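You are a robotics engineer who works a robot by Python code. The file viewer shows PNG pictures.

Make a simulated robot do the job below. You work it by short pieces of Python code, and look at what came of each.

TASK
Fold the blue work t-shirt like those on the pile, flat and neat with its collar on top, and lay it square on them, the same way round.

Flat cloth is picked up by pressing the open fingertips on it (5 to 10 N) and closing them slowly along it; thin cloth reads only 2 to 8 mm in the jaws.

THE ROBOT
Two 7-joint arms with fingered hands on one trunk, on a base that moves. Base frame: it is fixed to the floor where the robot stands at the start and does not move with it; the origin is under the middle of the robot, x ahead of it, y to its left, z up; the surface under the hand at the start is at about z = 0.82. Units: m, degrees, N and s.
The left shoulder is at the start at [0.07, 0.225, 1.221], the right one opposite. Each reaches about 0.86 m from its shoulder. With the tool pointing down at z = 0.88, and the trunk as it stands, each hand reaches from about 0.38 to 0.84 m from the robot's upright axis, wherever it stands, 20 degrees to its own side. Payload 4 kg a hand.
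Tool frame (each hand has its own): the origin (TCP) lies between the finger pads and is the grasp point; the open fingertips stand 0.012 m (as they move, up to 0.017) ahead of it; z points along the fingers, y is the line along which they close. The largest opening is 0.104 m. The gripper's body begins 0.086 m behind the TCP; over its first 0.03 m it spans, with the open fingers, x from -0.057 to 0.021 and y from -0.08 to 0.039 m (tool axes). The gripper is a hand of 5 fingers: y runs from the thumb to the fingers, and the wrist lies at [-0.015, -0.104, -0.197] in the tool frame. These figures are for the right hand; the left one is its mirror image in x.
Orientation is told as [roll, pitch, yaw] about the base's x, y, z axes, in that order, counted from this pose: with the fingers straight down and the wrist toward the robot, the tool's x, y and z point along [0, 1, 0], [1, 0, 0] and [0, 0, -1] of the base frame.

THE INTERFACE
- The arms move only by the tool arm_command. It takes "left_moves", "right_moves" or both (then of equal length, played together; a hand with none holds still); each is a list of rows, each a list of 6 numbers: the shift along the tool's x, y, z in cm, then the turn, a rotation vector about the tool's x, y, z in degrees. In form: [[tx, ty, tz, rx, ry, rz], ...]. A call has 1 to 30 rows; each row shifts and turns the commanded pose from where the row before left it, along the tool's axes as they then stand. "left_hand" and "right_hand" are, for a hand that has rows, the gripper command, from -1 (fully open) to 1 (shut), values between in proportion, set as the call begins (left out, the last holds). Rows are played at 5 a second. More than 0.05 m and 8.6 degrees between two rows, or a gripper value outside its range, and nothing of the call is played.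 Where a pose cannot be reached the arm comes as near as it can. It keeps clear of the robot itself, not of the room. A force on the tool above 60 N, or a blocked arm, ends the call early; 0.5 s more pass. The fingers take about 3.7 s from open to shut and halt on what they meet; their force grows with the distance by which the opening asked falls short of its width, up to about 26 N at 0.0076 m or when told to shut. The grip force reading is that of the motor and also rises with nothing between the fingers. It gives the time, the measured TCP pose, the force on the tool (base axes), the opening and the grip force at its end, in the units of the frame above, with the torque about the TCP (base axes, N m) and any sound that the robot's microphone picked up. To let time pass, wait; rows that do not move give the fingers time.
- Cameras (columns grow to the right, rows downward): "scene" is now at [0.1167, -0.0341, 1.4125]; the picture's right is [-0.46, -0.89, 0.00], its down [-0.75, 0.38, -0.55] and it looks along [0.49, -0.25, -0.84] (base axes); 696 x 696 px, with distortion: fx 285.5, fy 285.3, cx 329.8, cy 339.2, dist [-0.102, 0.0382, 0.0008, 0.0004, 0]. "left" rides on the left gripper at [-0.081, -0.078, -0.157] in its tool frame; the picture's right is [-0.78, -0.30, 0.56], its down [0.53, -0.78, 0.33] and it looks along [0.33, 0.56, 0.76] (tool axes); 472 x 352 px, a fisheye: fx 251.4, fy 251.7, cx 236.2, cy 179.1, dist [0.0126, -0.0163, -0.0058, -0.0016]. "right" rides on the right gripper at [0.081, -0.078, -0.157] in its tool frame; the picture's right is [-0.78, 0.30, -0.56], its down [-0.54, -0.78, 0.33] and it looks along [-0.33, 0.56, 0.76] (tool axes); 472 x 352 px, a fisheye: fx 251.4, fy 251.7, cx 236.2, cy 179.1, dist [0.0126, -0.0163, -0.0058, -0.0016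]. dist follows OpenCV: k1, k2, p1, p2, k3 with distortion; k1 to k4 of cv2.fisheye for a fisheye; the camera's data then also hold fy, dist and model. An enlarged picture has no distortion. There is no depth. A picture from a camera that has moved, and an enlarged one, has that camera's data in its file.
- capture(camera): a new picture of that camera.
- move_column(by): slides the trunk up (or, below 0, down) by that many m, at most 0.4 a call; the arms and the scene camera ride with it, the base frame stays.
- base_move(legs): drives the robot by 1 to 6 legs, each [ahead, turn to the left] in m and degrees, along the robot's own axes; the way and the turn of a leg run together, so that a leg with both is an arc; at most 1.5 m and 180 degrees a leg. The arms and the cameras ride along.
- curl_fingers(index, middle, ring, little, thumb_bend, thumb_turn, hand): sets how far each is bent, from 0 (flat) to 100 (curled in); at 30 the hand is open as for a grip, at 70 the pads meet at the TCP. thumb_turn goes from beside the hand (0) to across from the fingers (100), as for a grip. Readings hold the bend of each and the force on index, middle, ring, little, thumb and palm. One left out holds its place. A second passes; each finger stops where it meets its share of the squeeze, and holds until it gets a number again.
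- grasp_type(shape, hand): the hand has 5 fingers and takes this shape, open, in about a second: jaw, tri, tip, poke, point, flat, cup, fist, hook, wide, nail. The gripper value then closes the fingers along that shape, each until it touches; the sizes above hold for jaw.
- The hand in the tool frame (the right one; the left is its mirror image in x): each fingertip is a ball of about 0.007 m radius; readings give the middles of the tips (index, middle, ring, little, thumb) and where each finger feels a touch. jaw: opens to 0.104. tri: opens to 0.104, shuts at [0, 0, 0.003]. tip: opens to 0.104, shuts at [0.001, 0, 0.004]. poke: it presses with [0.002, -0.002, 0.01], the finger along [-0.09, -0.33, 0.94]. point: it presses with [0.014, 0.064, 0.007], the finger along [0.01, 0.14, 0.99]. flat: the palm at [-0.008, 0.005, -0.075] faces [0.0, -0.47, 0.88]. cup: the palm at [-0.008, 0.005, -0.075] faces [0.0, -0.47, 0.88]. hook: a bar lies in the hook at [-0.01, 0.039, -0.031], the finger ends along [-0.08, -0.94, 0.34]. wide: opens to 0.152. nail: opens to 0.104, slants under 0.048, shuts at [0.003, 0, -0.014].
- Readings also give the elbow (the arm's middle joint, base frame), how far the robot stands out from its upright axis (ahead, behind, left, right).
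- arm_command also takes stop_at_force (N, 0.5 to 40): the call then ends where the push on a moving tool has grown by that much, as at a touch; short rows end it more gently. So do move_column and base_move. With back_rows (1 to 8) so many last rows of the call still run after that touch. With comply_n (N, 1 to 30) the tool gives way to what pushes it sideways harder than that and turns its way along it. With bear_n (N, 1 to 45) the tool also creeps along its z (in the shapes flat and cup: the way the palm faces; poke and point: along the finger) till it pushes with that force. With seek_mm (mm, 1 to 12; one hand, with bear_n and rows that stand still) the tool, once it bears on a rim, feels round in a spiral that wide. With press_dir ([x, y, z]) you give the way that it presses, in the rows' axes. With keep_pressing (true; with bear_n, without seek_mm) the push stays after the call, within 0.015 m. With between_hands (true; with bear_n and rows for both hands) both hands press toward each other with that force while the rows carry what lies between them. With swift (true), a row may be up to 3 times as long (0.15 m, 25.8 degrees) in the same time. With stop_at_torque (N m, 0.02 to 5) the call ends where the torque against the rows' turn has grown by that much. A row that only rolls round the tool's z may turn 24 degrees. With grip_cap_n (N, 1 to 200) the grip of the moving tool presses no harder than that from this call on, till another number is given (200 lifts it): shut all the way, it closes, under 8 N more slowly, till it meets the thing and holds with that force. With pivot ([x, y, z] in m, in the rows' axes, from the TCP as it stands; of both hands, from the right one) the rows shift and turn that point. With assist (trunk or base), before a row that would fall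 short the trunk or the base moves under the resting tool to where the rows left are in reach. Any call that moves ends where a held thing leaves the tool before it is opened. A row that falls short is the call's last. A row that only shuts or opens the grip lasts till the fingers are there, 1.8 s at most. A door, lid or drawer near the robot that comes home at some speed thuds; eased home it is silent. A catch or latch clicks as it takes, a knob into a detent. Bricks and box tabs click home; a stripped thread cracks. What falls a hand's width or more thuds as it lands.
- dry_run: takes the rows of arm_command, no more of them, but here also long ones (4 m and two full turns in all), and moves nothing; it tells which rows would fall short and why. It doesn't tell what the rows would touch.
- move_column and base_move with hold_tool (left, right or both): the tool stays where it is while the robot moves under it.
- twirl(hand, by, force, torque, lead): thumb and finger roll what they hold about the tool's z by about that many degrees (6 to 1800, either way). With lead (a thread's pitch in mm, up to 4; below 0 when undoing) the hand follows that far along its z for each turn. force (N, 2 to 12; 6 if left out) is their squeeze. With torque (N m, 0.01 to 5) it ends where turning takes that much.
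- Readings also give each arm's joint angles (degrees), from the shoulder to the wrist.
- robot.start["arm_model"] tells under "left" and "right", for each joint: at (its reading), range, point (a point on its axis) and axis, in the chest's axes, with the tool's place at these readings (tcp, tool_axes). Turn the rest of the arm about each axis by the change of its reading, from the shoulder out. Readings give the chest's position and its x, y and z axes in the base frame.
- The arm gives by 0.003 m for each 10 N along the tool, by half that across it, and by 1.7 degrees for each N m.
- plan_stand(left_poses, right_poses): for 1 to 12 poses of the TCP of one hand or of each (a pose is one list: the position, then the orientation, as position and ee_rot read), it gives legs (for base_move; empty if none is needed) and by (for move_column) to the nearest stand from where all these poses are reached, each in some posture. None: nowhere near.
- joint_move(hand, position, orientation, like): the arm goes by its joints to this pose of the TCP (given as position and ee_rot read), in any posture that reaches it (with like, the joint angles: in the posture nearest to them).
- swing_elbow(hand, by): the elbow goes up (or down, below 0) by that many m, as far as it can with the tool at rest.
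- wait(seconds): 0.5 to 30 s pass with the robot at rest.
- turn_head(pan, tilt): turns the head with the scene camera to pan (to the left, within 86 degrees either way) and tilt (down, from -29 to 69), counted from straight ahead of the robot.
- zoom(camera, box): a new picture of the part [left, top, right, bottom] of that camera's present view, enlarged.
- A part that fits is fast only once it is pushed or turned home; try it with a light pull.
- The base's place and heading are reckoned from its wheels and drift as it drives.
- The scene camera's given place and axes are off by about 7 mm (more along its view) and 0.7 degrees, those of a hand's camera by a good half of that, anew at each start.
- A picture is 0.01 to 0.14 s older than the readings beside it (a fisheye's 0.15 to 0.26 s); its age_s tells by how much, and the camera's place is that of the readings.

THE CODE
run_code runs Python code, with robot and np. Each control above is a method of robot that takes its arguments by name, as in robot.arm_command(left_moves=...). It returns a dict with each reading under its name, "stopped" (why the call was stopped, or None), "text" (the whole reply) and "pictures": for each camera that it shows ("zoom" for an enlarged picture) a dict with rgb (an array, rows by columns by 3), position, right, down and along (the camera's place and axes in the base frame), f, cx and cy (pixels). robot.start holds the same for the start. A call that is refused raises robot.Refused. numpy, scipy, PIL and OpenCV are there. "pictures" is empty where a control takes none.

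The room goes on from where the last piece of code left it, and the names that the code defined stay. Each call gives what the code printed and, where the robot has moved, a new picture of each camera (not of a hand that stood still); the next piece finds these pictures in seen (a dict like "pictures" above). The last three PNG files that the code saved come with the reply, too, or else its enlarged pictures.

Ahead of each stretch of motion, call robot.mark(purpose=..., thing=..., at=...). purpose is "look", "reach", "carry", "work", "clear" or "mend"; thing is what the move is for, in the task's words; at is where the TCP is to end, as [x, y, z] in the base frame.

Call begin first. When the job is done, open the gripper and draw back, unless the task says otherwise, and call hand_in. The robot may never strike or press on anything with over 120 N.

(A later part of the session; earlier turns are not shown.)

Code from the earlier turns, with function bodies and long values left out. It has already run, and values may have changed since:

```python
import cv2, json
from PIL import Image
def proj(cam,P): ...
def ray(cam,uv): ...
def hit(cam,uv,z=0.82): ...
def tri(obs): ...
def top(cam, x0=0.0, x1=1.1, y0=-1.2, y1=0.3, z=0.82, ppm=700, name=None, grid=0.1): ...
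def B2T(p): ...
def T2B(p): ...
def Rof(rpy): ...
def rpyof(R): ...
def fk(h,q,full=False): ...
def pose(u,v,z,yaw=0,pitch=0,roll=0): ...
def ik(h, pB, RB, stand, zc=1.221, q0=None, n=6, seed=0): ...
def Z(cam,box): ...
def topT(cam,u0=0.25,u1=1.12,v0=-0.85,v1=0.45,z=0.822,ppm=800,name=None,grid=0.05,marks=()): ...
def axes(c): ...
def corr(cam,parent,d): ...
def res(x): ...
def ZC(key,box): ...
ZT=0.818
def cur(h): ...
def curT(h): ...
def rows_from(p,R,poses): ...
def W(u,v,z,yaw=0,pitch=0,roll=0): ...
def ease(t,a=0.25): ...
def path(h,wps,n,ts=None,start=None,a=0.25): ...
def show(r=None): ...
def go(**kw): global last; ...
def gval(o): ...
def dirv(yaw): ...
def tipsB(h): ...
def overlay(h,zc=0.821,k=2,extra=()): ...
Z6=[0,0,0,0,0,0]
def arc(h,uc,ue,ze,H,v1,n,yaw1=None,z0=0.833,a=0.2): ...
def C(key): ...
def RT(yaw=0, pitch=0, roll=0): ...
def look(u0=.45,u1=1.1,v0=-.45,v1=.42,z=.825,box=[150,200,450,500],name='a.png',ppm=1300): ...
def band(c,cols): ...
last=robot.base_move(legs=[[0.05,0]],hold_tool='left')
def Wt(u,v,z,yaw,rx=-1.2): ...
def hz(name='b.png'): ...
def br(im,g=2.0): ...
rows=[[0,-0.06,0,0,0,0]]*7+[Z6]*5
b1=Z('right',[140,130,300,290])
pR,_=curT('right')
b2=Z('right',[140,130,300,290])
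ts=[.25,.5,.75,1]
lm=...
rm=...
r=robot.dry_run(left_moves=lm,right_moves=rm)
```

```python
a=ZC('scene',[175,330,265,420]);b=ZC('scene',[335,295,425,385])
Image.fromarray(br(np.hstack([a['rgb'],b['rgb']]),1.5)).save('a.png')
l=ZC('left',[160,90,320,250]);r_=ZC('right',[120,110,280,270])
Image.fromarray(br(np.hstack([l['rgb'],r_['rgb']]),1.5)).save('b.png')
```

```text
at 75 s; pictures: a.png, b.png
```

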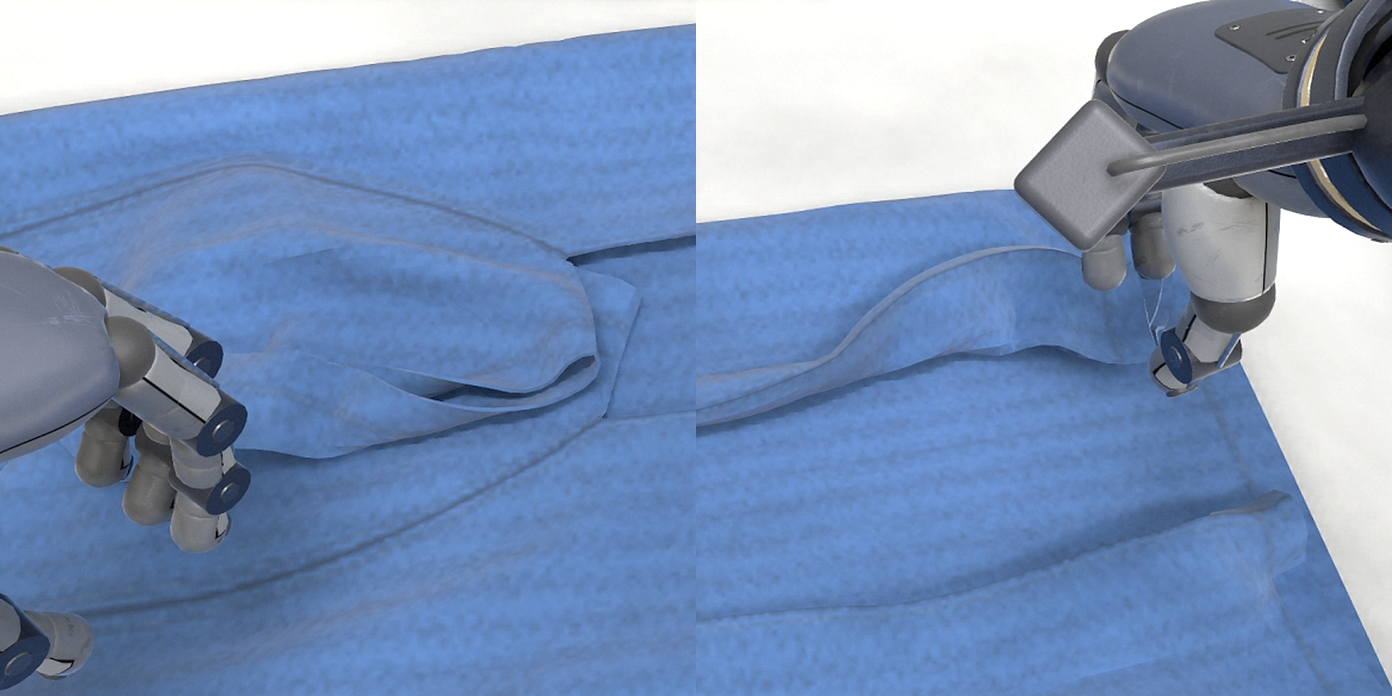

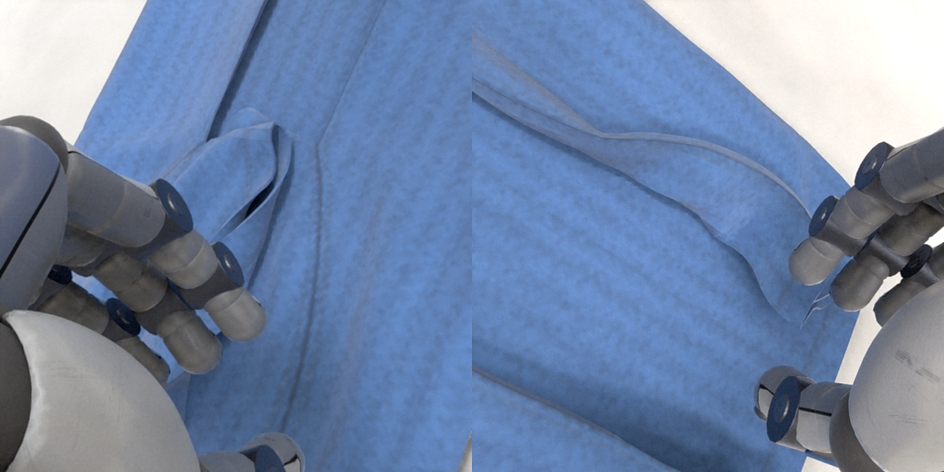

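```python
robot.mark(purpose='work',thing='blue work t-shirt, brush the far sleeve and hem corner flat',at=list(T2B([.60,.125,.90])))
ts=[.2,.33,.43,.63,.83,1]
lm=path('left',[W(.76,.155,.895,-35,6),W(.795,.158,.856,-35,10),W(.775,.155,.843,-35,12),W(.69,.138,.842,-38,12),W(.612,.122,.843,-45,12),W(.595,.125,.90,-55,8)],26,ts=ts,a=.1)
rm=path('right',[W(.81,-.316,.89,3,0),W(.836,-.318,.856,2,3),W(.822,-.318,.844,2,5),W(.775,-.318,.8395,2,5),W(.722,-.318,.840,4,5),W(.705,-.315,.90,8,3)],26,ts=ts,a=.1)
r=robot.dry_run(left_moves=lm,right_moves=rm);print(r['text'])
if 'fall short' not in r['text']:
    go(left_moves=lm,right_moves=rm,left_hand=gval(.008),right_hand=gval(.008));c=look(box=[110,240,450,580])
    Image.fromarray(br(np.hstack([Z('scene',[120,310,270,460])['rgb'],Z('scene',[300,290,440,430])['rgb']]),1.4)).save('c.png')
```

```text
every row is in reach
left fingertips at the last pose, as now bent (base frame): [[0.596, -0.125, 0.895], [0.613, -0.121, 0.893], [0.63, -0.117, 0.895], [0.646, -0.118, 0.905], [0.593, -0.084, 0.899]]
right fingertips at the last pose, as now bent (base frame): [[0.558, -0.553, 0.895], [0.554, -0.569, 0.895], [0.55, -0.585, 0.899], [0.549, -0.6, 0.911], [0.517, -0.549, 0.898]]
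stopped None clock 80.8 base [ 0.2077 -0.0539] -15.2 chest z 1.2221
left [0.5947 0.1253 0.8998] [ -6.5   4.7 -55.1] F [0.8, 0.9, -1.2] open 0.0083 grip 0.0 ff [0.1, 0.1, 0.0, 0.0, 0.1, 0.0] q [7.9, 95.3, -39.6, 135.6, 71.6, -31.7, 9.3] elb [0.4331 0.4575 1.242 ]
right [ 0.7045 -0.3149  0.9004] [0.6 3.3 8.3] F [1.3, 0.0, -1.2] open 0.0083 grip 0.0 ff [0.0, 0.0, 0.1, 0.0, 0.1, 0.1] q [38.9, 31.0, -43.4, 105.5, 37.0, -79.7, 24.3] elb [ 0.3609 -0.4954  1.006 ]
  > left joints allow a turn about the tool's z of: [0.0, -20.0]
  > right joints allow a turn about the tool's z of: [60.0, -190.0]
at 81 s; pictures: scene, right, left, a.png, c.png
```

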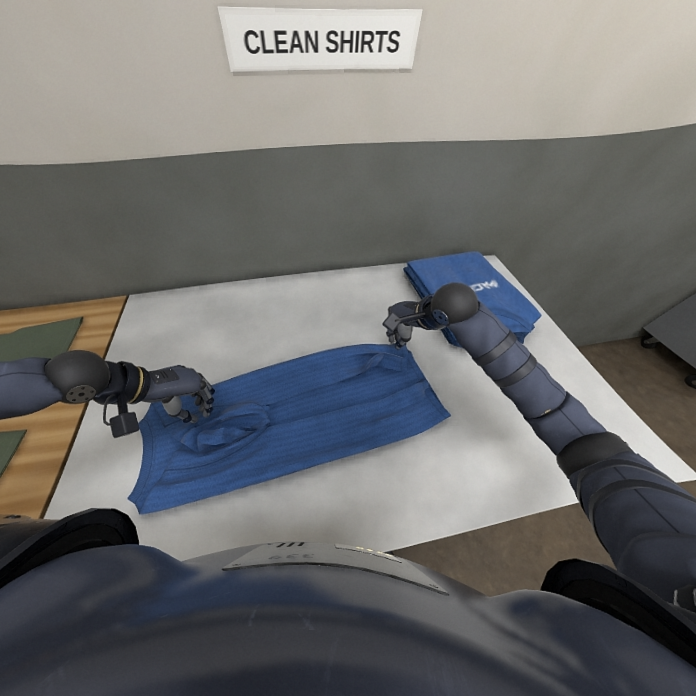

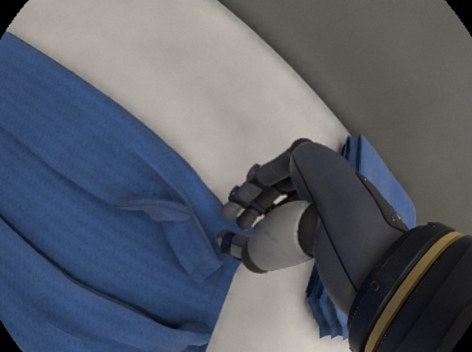

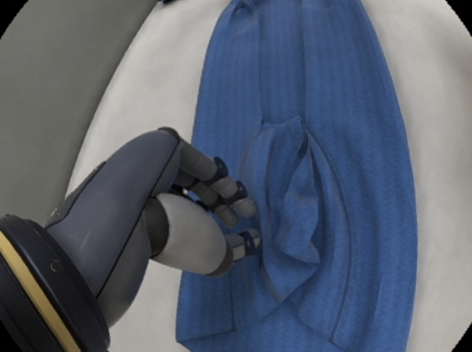

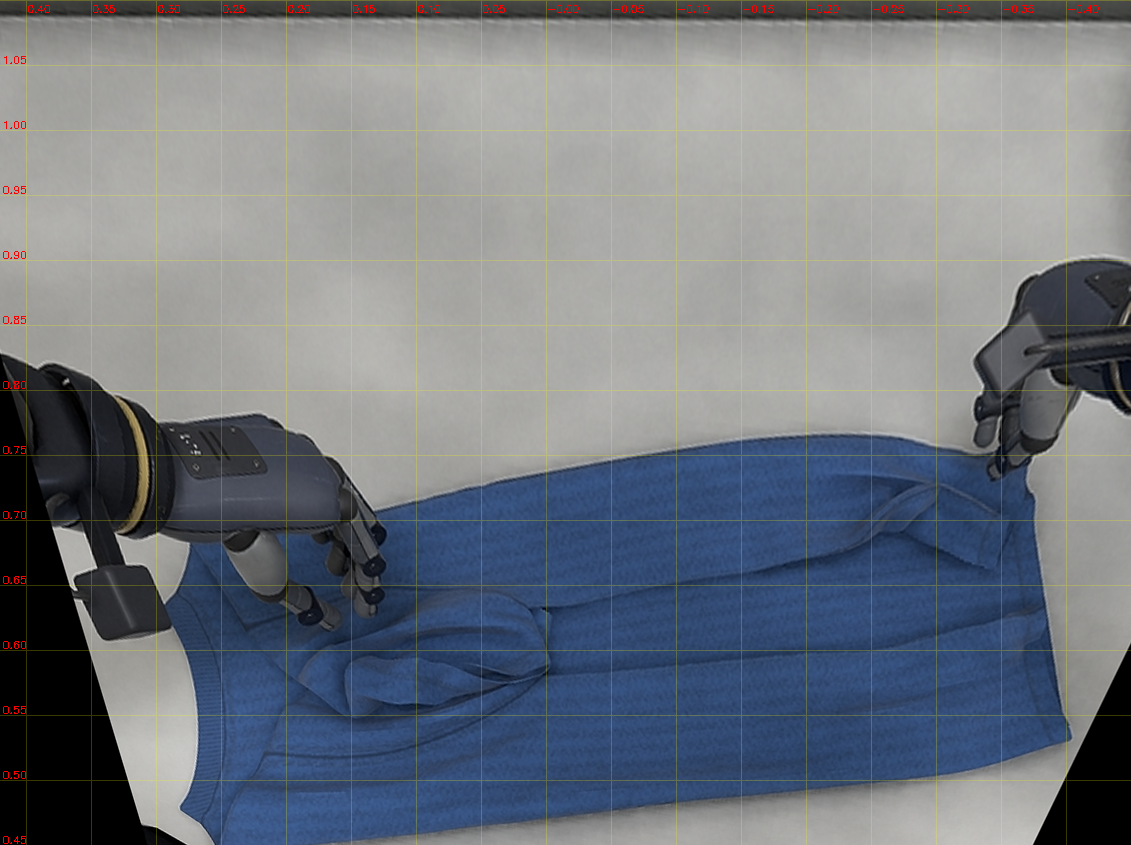

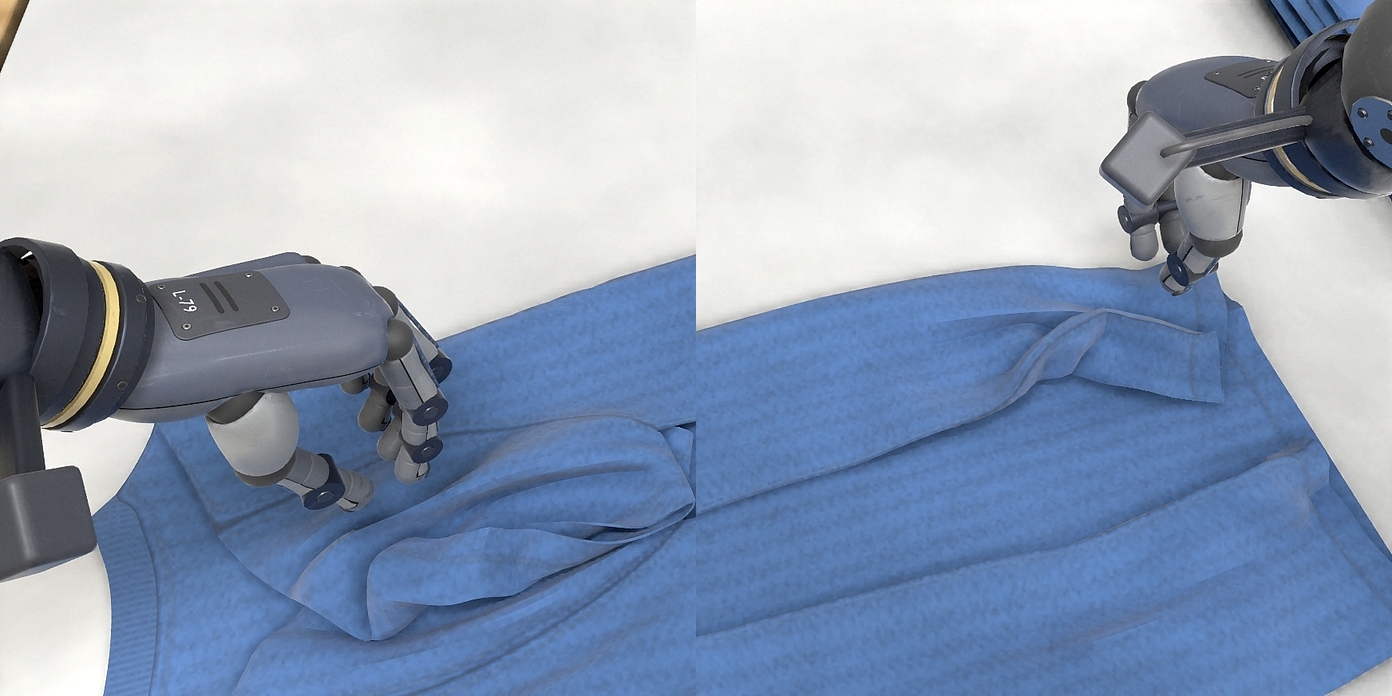

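```python
c=ZC('scene',[100,220,470,590]);Image.fromarray(br(topT(c,u0=.35,u1=.85,v0=-.47,v1=.38,z=.825,ppm=1500),1.4)).save('a.png')
a=ZC('scene',[160,380,280,500]);b=ZC('scene',[330,320,450,440])
Image.fromarray(br(np.hstack([a['rgb'],b['rgb']]),1.5)).save('b.png')
l=ZC('left',[190,100,390,300]);r_=ZC('right',[90,150,270,330])
Image.fromarray(br(np.hstack([cv2.resize(l['rgb'],(696,696)),cv2.resize(r_['rgb'],(696,696))]),1.5)).save('c.png')
```

```text
at 81 s; pictures: a.png, b.png, c.png
```

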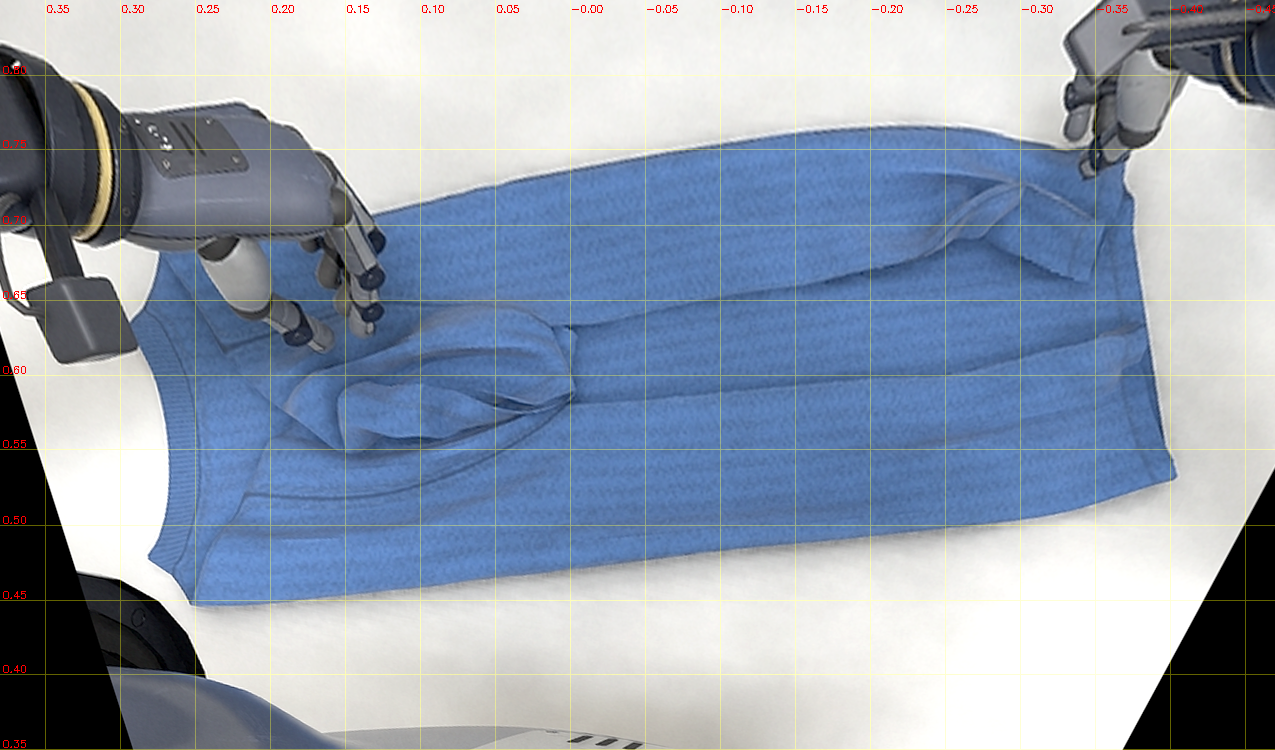

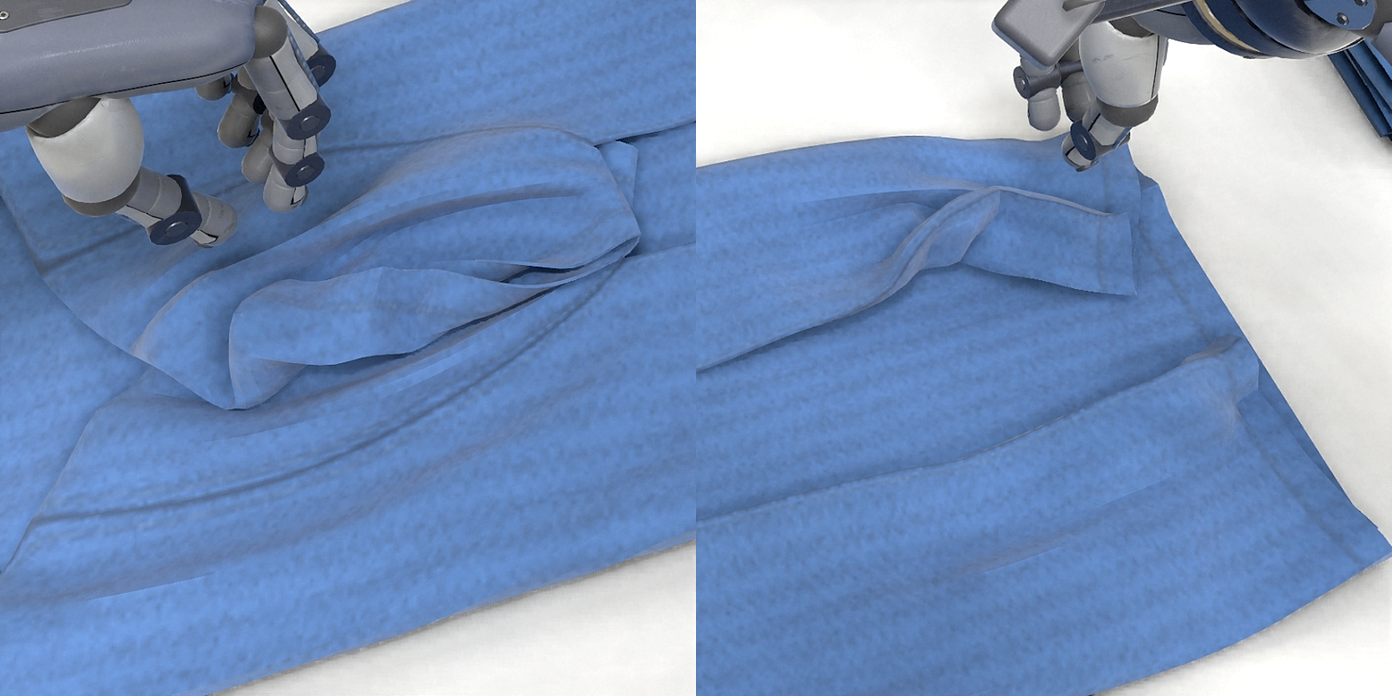

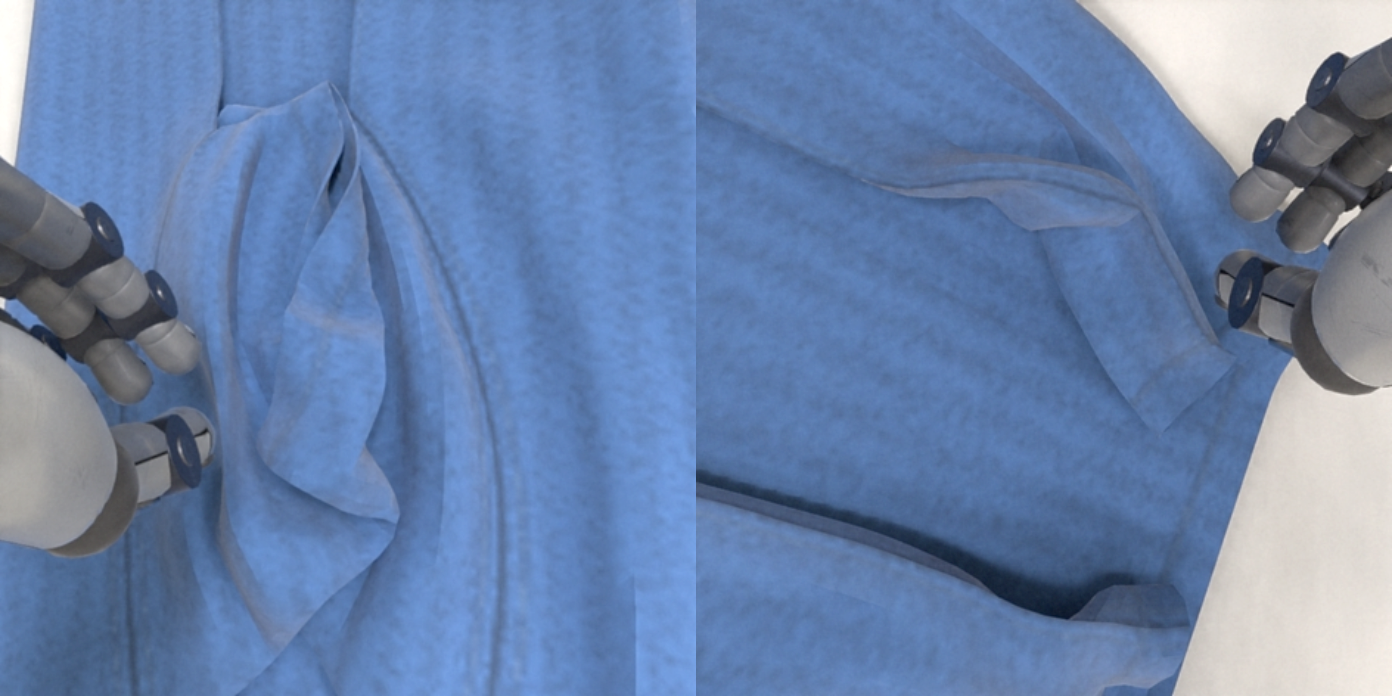

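```python
def sweep(cams,u0,u1,v0,v1,zs=np.arange(.812,.875,.001),ppm=1500,win=21,sig=(1.2,6)):
    sc=[]
    for z in zs:
        ims=[]
        for c in cams:
            g=topT(c,u0,u1,v0,v1,z=z,ppm=ppm,grid=0).astype(np.float32)
            ok=(g[...,2]>g[...,0]*1.25)&(g[...,2]>20)
            g=np.log(g.mean(2)+5);g=cv2.GaussianBlur(g,(0,0),sig[0])-cv2.GaussianBlur(g,(0,0),sig[1]);ims.append((g,ok))
        B=lambda x:cv2.GaussianBlur(x,(0,0),win/3)
        a,b=ims[0][0],ims[1][0]
        n=B(a*b)/np.sqrt(B(a*a)*B(b*b)+1e-12);sc.append(n*(ims[0][1]&ims[1][1]))
    sc=np.array(sc);return zs[sc.argmax(0)],sc.max(0)
def hmap(cams,u0,u1,v0,v1,name,lo=.815,hi=.855,ppm=1500,**k):
    Hh,S=sweep(cams,u0,u1,v0,v1,ppm=ppm,**k)
    im=cv2.applyColorMap((np.clip((Hh-lo)/(hi-lo),0,1)*255).astype(np.uint8),cv2.COLORMAP_JET)[...,::-1].copy();im[S<.45]=0
    t=br(topT(cams[0],u0,u1,v0,v1,z=.83,ppm=ppm),1.4)
    im=cv2.resize(im,None,fx=2,fy=2,interpolation=cv2.INTER_NEAREST);t=cv2.resize(t,None,fx=2,fy=2)
    for r in range(15,Hh.shape[0],30):
        for c_ in range(15,Hh.shape[1],30):
            if S[r,c_]>.45: cv2.putText(im,'%d'%round((Hh[r,c_]-ZT)*1000),(2*c_-8,2*r+4),0,.45,(255,255,255),1)
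    Image.fromarray(np.hstack([t,im])).save(name);return Hh,S
l2=ZC('left',[200,80,420,330]);r2=ZC('right',[60,130,280,350])
_=hmap([a,l2],.44,.70,-.02,.22,'a.png');_=hmap([b,r2],.54,.78,-.40,-.18,'b.png')
```

```text
at 81 s; pictures: a.png, b.png
```

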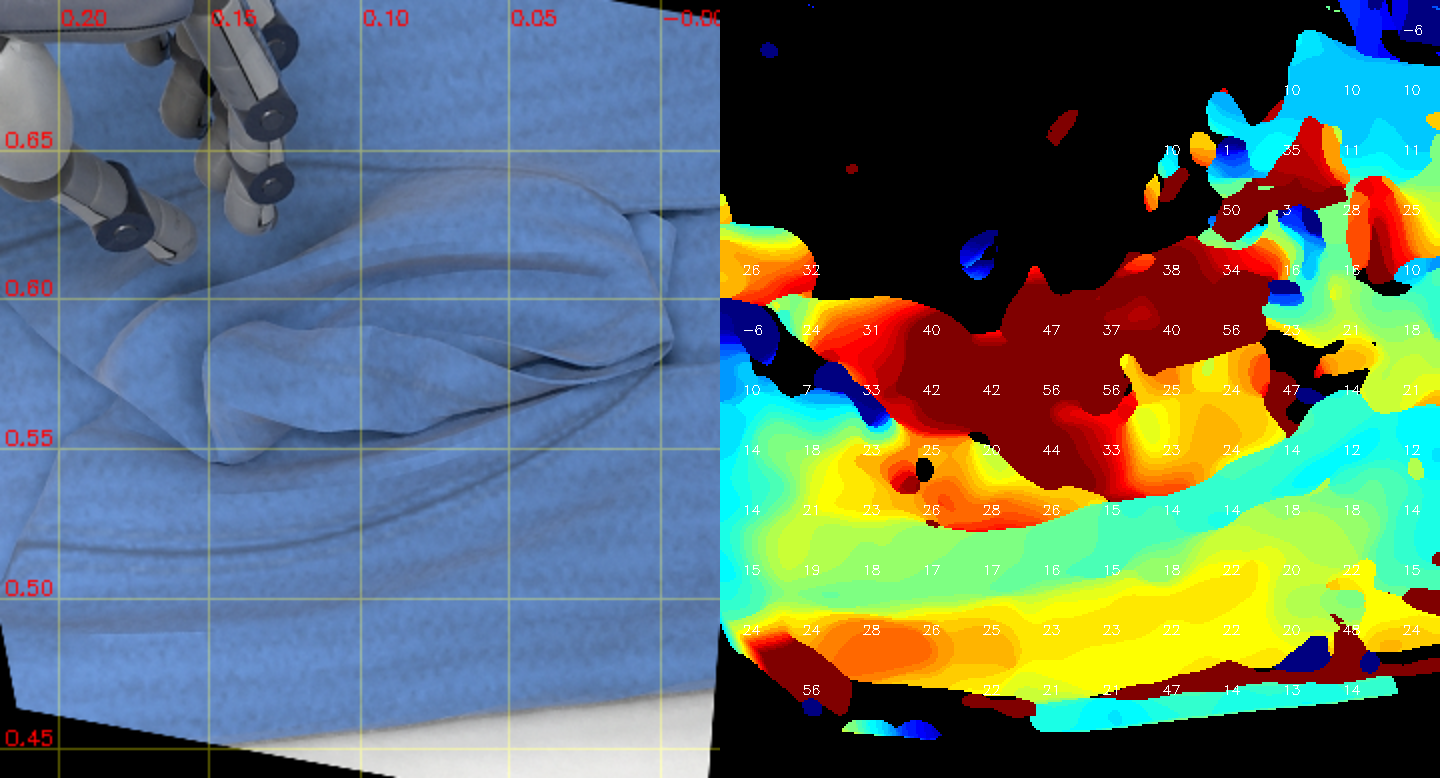

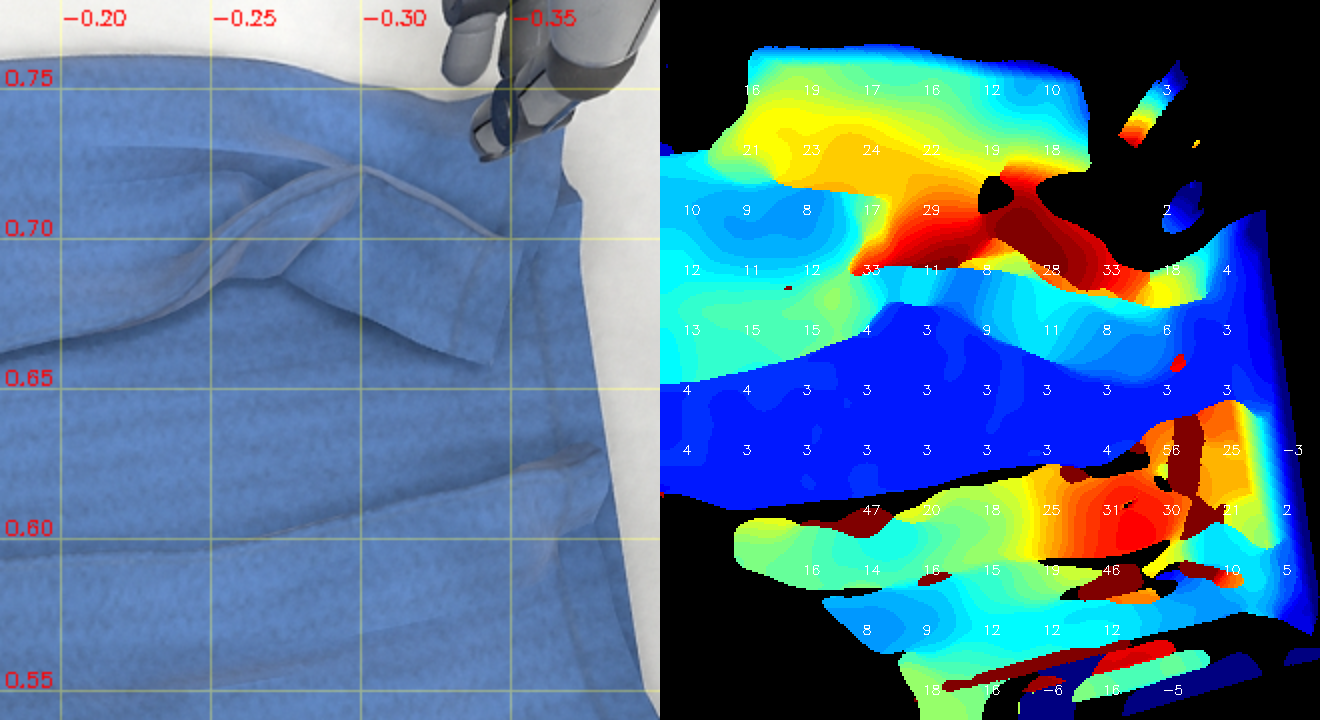

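```python
robot.mark(purpose='mend',thing='blue work t-shirt, far sleeve end and far hem corner',at=list(T2B([.57,.12,.87])))
a_old,b_old=a,b
last=robot.base_move(legs=[[-0.115,0]],hold_tool='both');show()
c=ZC('scene',[120,220,470,570]);Image.fromarray(br(topT(c,u0=.35,u1=.85,v0=-.47,v1=.38,z=.83,ppm=1500),1.4)).save('a.png')
def boxat(key,p,half):
    uv=proj(C(key),T2B(p));Hh,Ww=(696,696) if key=='scene' else (352,472)
    x=int(np.clip(uv[0],half,Ww-half));y=int(np.clip(uv[1],half,Hh-half));return [x-half,y-half,x+half,y+half]
a=ZC('scene',boxat('scene',[.58,.10,.85],50));b=ZC('scene',boxat('scene',[.69,-.31,.84],45))
l=ZC('left',boxat('left',[.57,.10,.855],80));r_=ZC('right',boxat('right',[.69,-.31,.84],70))
def rs(im): return cv2.resize(im,(696,696),interpolation=cv2.INTER_CUBIC)
Image.fromarray(br(np.hstack([a['rgb'],rs(l['rgb'])]),1.5)).save('b.png')
Image.fromarray(br(np.hstack([b['rgb'],rs(r_['rgb'])]),1.5)).save('c.png')
```

```text
stopped None clock 83.7 base [ 0.0957 -0.0278] -15.2 chest z 1.2221
left [0.5938 0.1259 0.8992] [ -6.6   4.8 -55. ] F [-0.3, 2.3, -2.0] open 0.0083 grip 0.2 ff [0.0, 0.0, 0.0, 0.0, 0.1, 0.0] q [23.2, 69.1, -34.6, 115.8, 77.1, -58.0, -3.9] elb [0.3651 0.4497 1.111 ]
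right [ 0.7047 -0.3143  0.8997] [0.6 3.3 8.4] F [0.7, -0.1, 0.5] open 0.0083 grip 0.1 ff [0.1, 0.0, 0.0, 0.0, 0.0, 0.1] q [51.3, 20.6, -43.5, 75.6, 40.7, -71.5, 10.6] elb [ 0.3229 -0.4277  1.037 ]
at 84 s; pictures: scene, a.png, b.png, c.png
```

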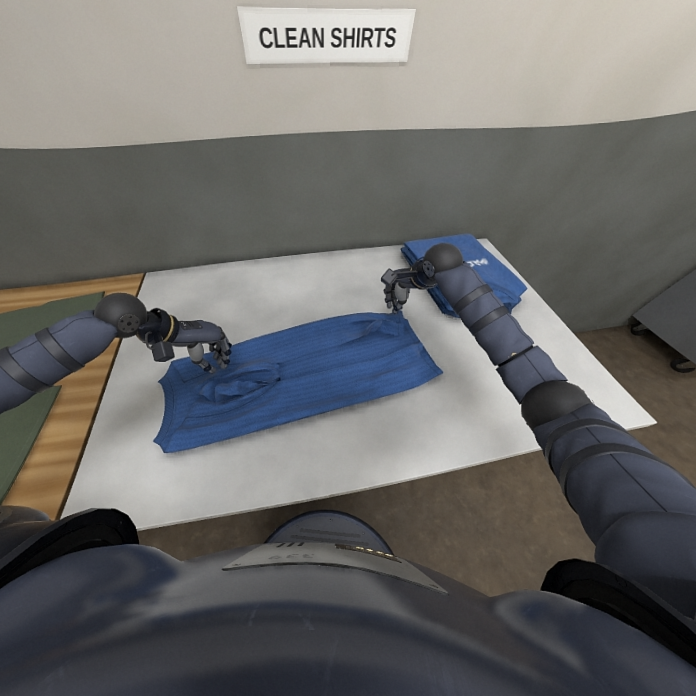

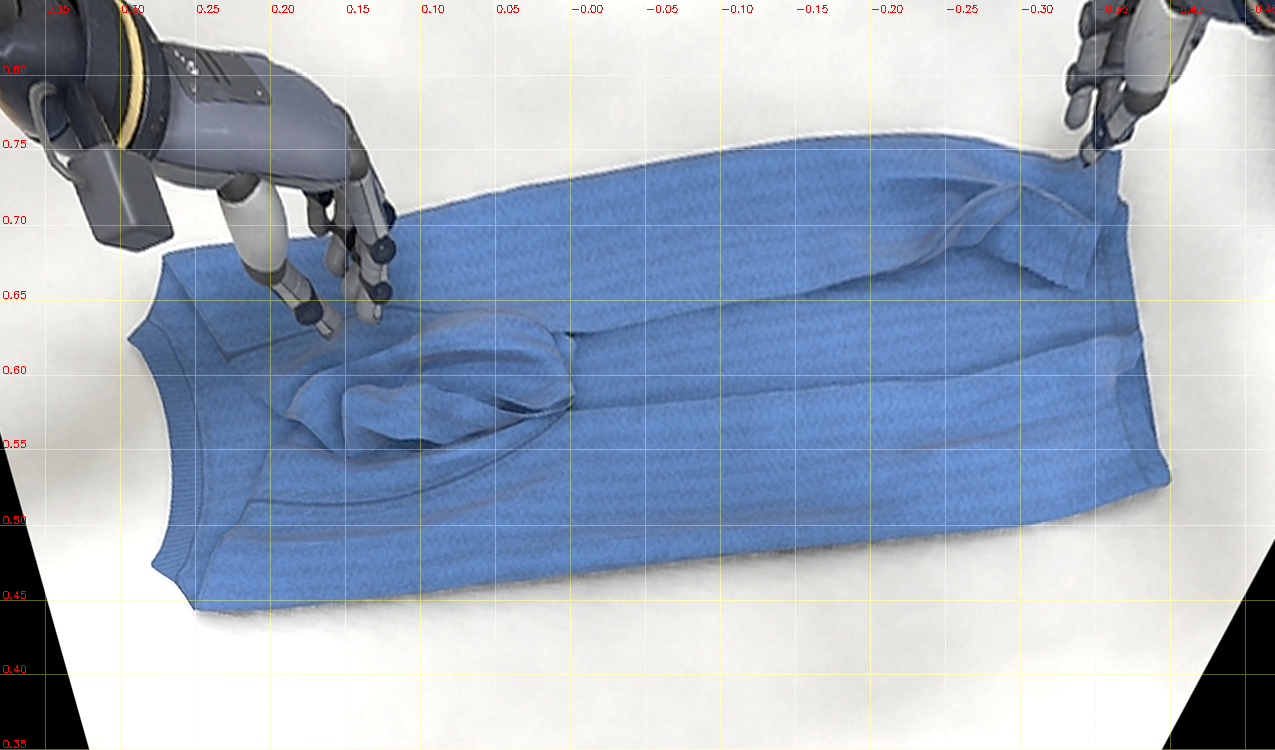

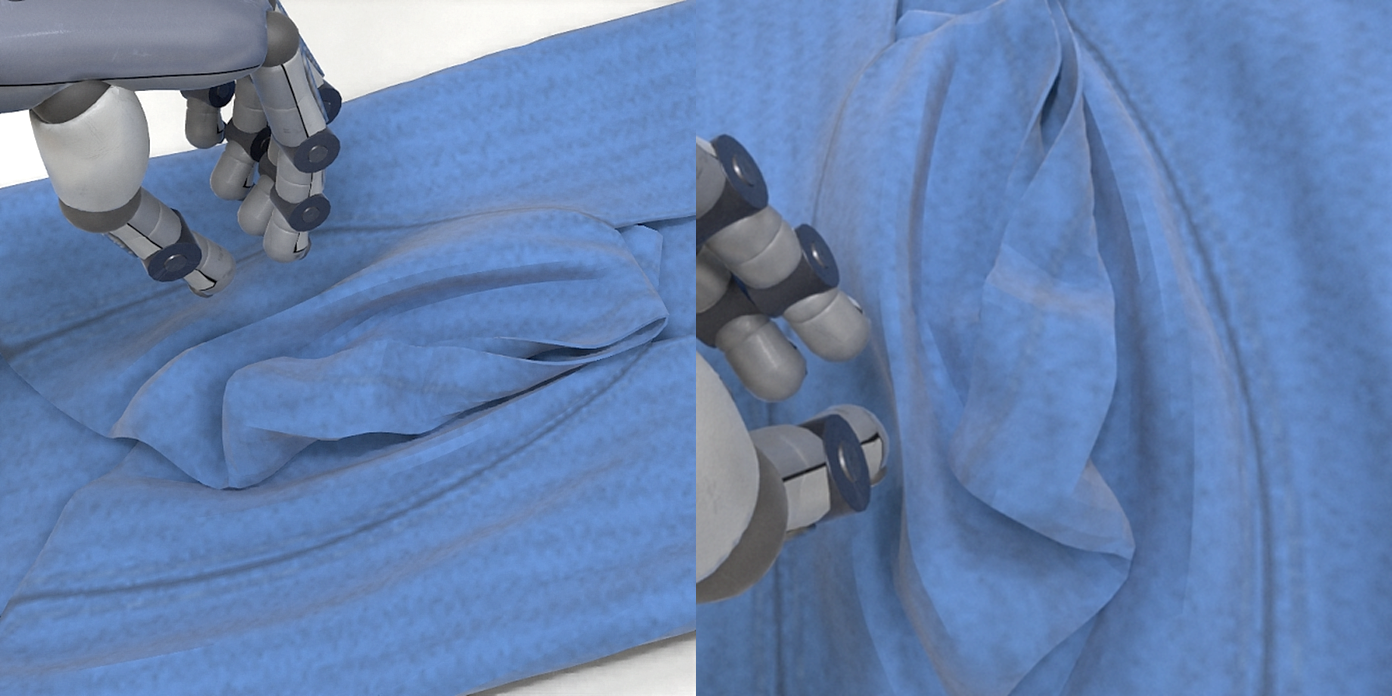

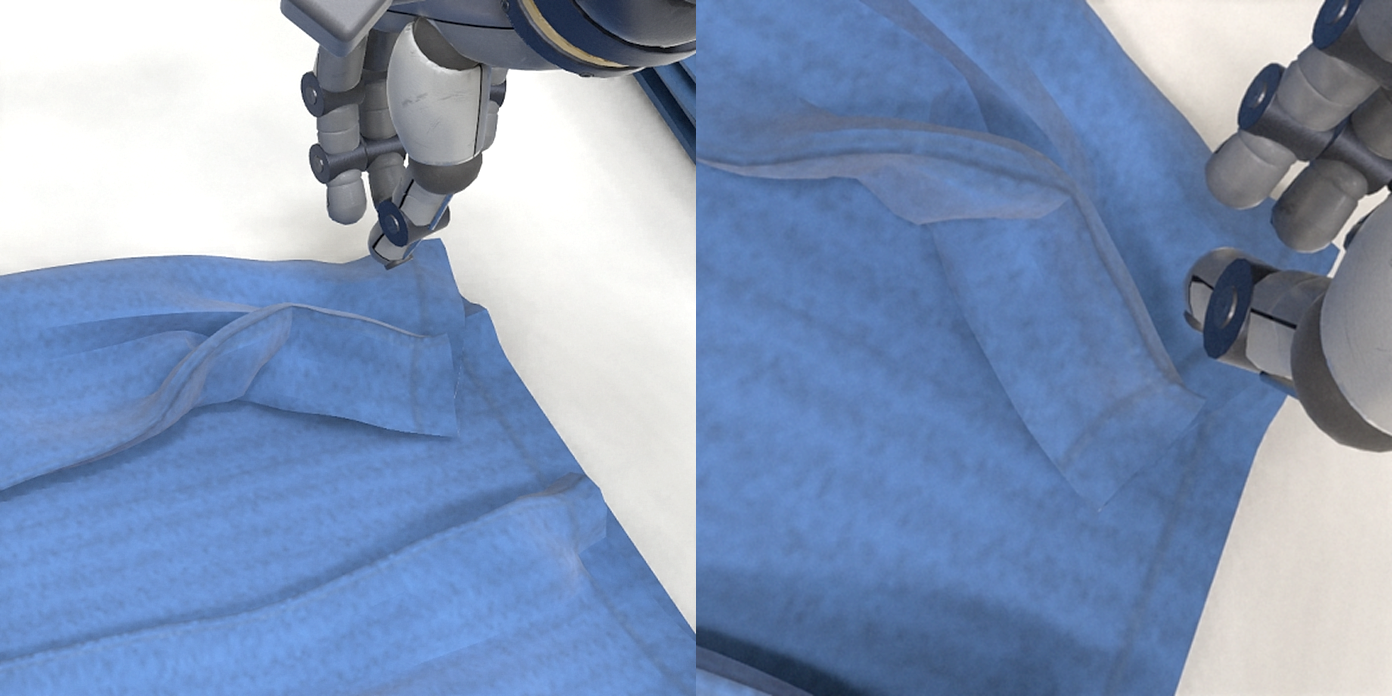

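```python
k=472/696
def T2(c1,p1,c2,p2,off=696,k=472/696):
    p,e=tri([(c1,p1),(c2,((p2[0]-off)*k,p2[1]*k))]);return B2T(p),round(e[0],4)
for n,p1,p2 in [('sl curl corner',(228,488),(1131,557)),('sl tip',(228,377),(955,470)),('sl cuff mid',(385,341),(992,272)),('sl curl mid',(418,434),(1114,300)),('sl notch',(305,438),(1088,462)),('sl top edge',(112,436),(935,660))]:
    print(n,*T2(a,p1,l,p2))
for n,p1,p2 in [('hem corner',(449,335),(1204,398)),('hem base',(456,436),(1100,510)),('peak',(292,305),(1073,190)),('kink base',(246,399),(925,224)),('body corner',(484,309),(1290,395))]:
    print(n,*T2(b,p1,r_,p2))
_=hmap([a,l],.50,.67,.0,.2,'a.png',hi=.88,zs=np.arange(.818,.885,.001),ppm=1800)
_=hmap([b,r_],.62,.78,-.39,-.22,'b.png',hi=.87,zs=np.arange(.818,.875,.001),ppm=1800)
```

```text
sl curl corner [0.5394 0.1447 0.8388] 0.0001
sl tip [0.5703 0.137  0.8638] 0.0037
sl cuff mid [0.5734 0.0888 0.8605] 0.0004
sl curl mid [0.5516 0.0849 0.8313] 0.0014
sl notch [0.5538 0.1237 0.8344] 0.0033
sl top edge [0.5768 0.1833 0.8299] 0.0074
hem corner [ 0.6887 -0.3459  0.8453] 0.0013
hem base [ 0.661  -0.345   0.8224] 0.0001
peak [ 0.7037 -0.2909  0.8562] 0.0008
kink base [ 0.6878 -0.2738  0.8265] 0.0005
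body corner [ 0.7035 -0.3669  0.8396] 0.0001
at 84 s; pictures: a.png, b.png
```

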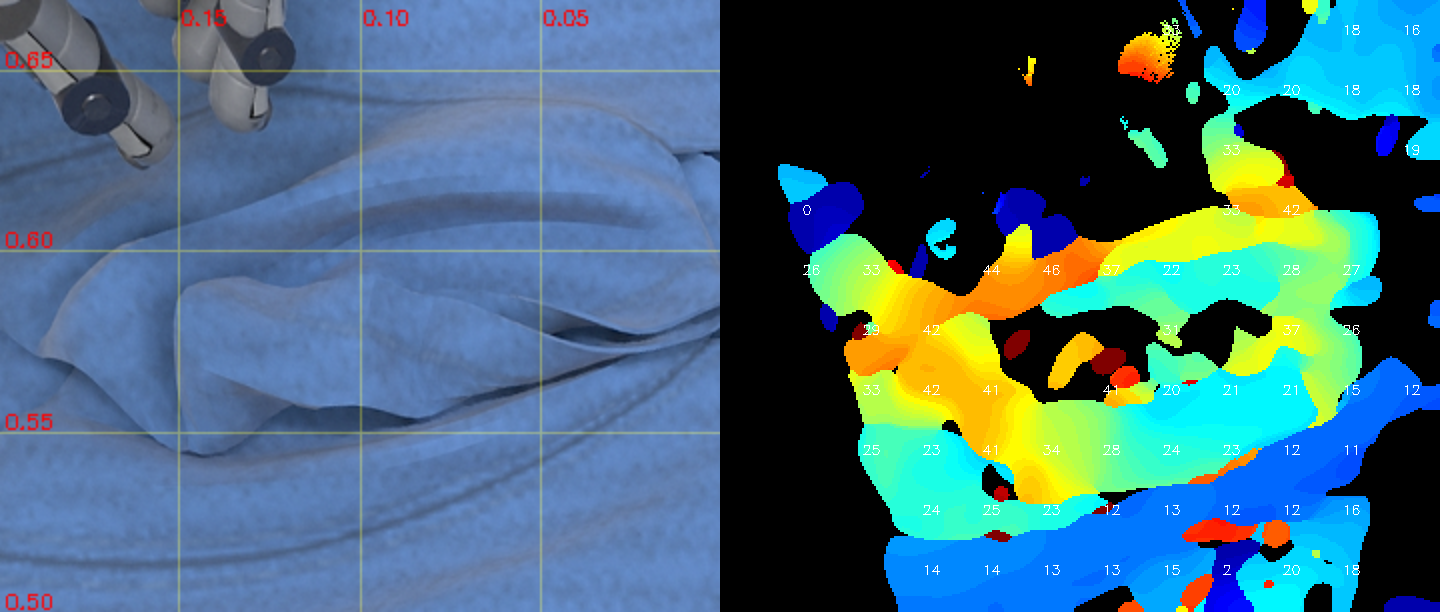

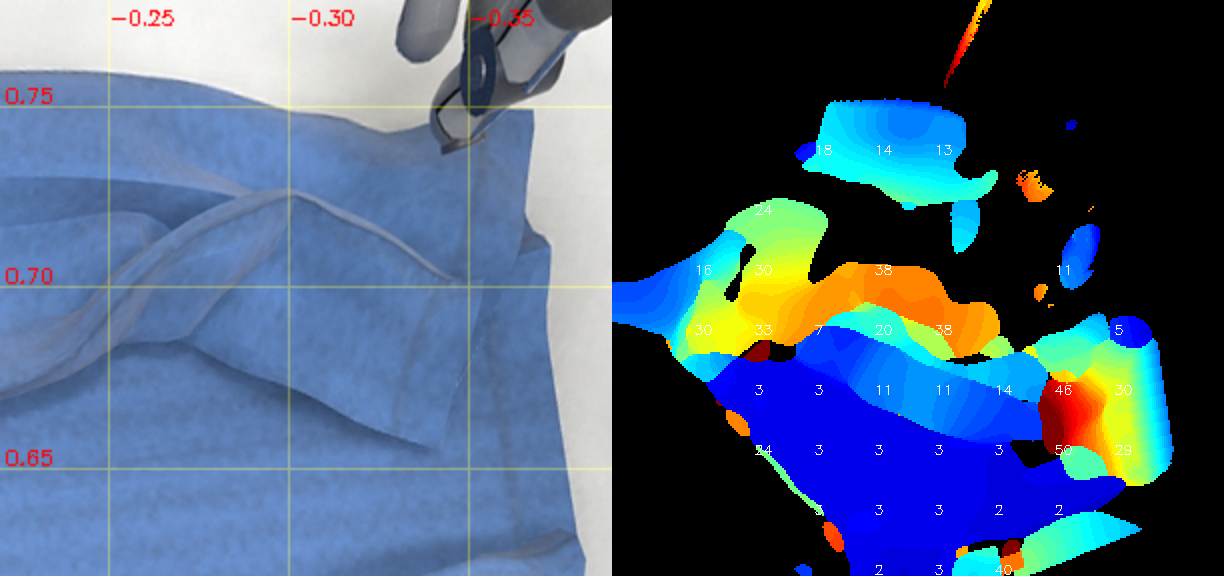

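```python
lm=path('left',[W(.585,.103,.895,-12,16),W(.568,.099,.858,0,20)],12,ts=[.6,1])
rm=path('right',[W(.699,-.319,.878,-8,12),W(.691,-.318,.8505,-12,15)],12,ts=[.6,1])
# also try the later pull
l2_=path('left',[W(.555,.096,.882,4,0),W(.518,.09,.858,10,-25)],10,start=W(.568,.099,.858,0,20))
r2_=path('right',[W(.68,-.322,.868,-6,-10),W(.645,-.328,.850,2,-35)],10,start=W(.691,-.318,.8505,-12,15))
r=robot.dry_run(left_moves=lm+l2_,right_moves=rm+r2_);print(r['text'])
if 'fall short' not in r['text']:
    go(left_moves=lm,right_moves=rm,left_hand=gval(.03),right_hand=gval(.03))
    print(B2T(tipsB('left')),B2T(tipsB('right')))
    l=ZC('left',[180,160,320,300]);r_=ZC('right',[150,160,290,300])
    Image.fromarray(br(np.hstack([rs(l['rgb']),rs(r_['rgb'])]),1.6)).save('b.png')
    a=ZC('scene',boxat('scene',[.58,.10,.85],50));b=ZC('scene',boxat('scene',[.69,-.31,.84],45))
    Image.fromarray(br(np.hstack([a['rgb'],b['rgb']]),1.5)).save('c.png')
```

```text
every row is in reach
left fingertips at the last pose, as now bent (base frame): [[0.524, -0.117, 0.86], [0.528, -0.1, 0.858], [0.531, -0.083, 0.861], [0.531, -0.067, 0.872], [0.504, -0.107, 0.85]]
right fingertips at the last pose, as now bent (base frame): [[0.489, -0.542, 0.853], [0.483, -0.558, 0.854], [0.476, -0.572, 0.858], [0.465, -0.584, 0.869], [0.469, -0.541, 0.841]]
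stopped None clock 86.4 base [ 0.0958 -0.0278] -15.2 chest z 1.2222
left [0.5673 0.0991 0.8576] [ 0.1 19.9 -0.1] F [1.9, 2.2, -0.3] open 0.0299 grip 0.0 ff [0.0, 0.1, 0.0, 0.0, 0.0, 0.0] q [26.9, 52.0, -42.3, 121.1, 41.2, -92.3, 63.9] elb [0.3944 0.3872 1.038 ]
right [ 0.6908 -0.3183  0.8506] [ -3.3  14.7 -12.6] F [0.4, 0.8, -0.1] open 0.0294 grip 0.0 ff [0.0, 0.0, 0.0, 0.1, 0.1, 0.0] q [52.2, 14.0, -46.5, 65.8, 29.5, -81.0, 29.3] elb [ 0.3428 -0.3939  1.035 ]
  > left joints allow a turn about the tool's z of: [220.0, -110.0]
  > right joints allow a turn about the tool's z of: [70.0, -70.0]
[[0.5867 0.0929 0.8464]
 [0.5867 0.1097 0.8463]
 [0.5875 0.1271 0.8501]
 [0.5945 0.142  0.8606]
 [0.545  0.0991 0.8626]] [[ 0.7111 -0.3173  0.8409]
 [ 0.7079 -0.3332  0.8419]
 [ 0.7068 -0.3496  0.8449]
 [ 0.7086 -0.3646  0.8588]
 [ 0.6686 -0.3139  0.8542]]
at 86 s; pictures: scene, right, left, b.png, c.png
```

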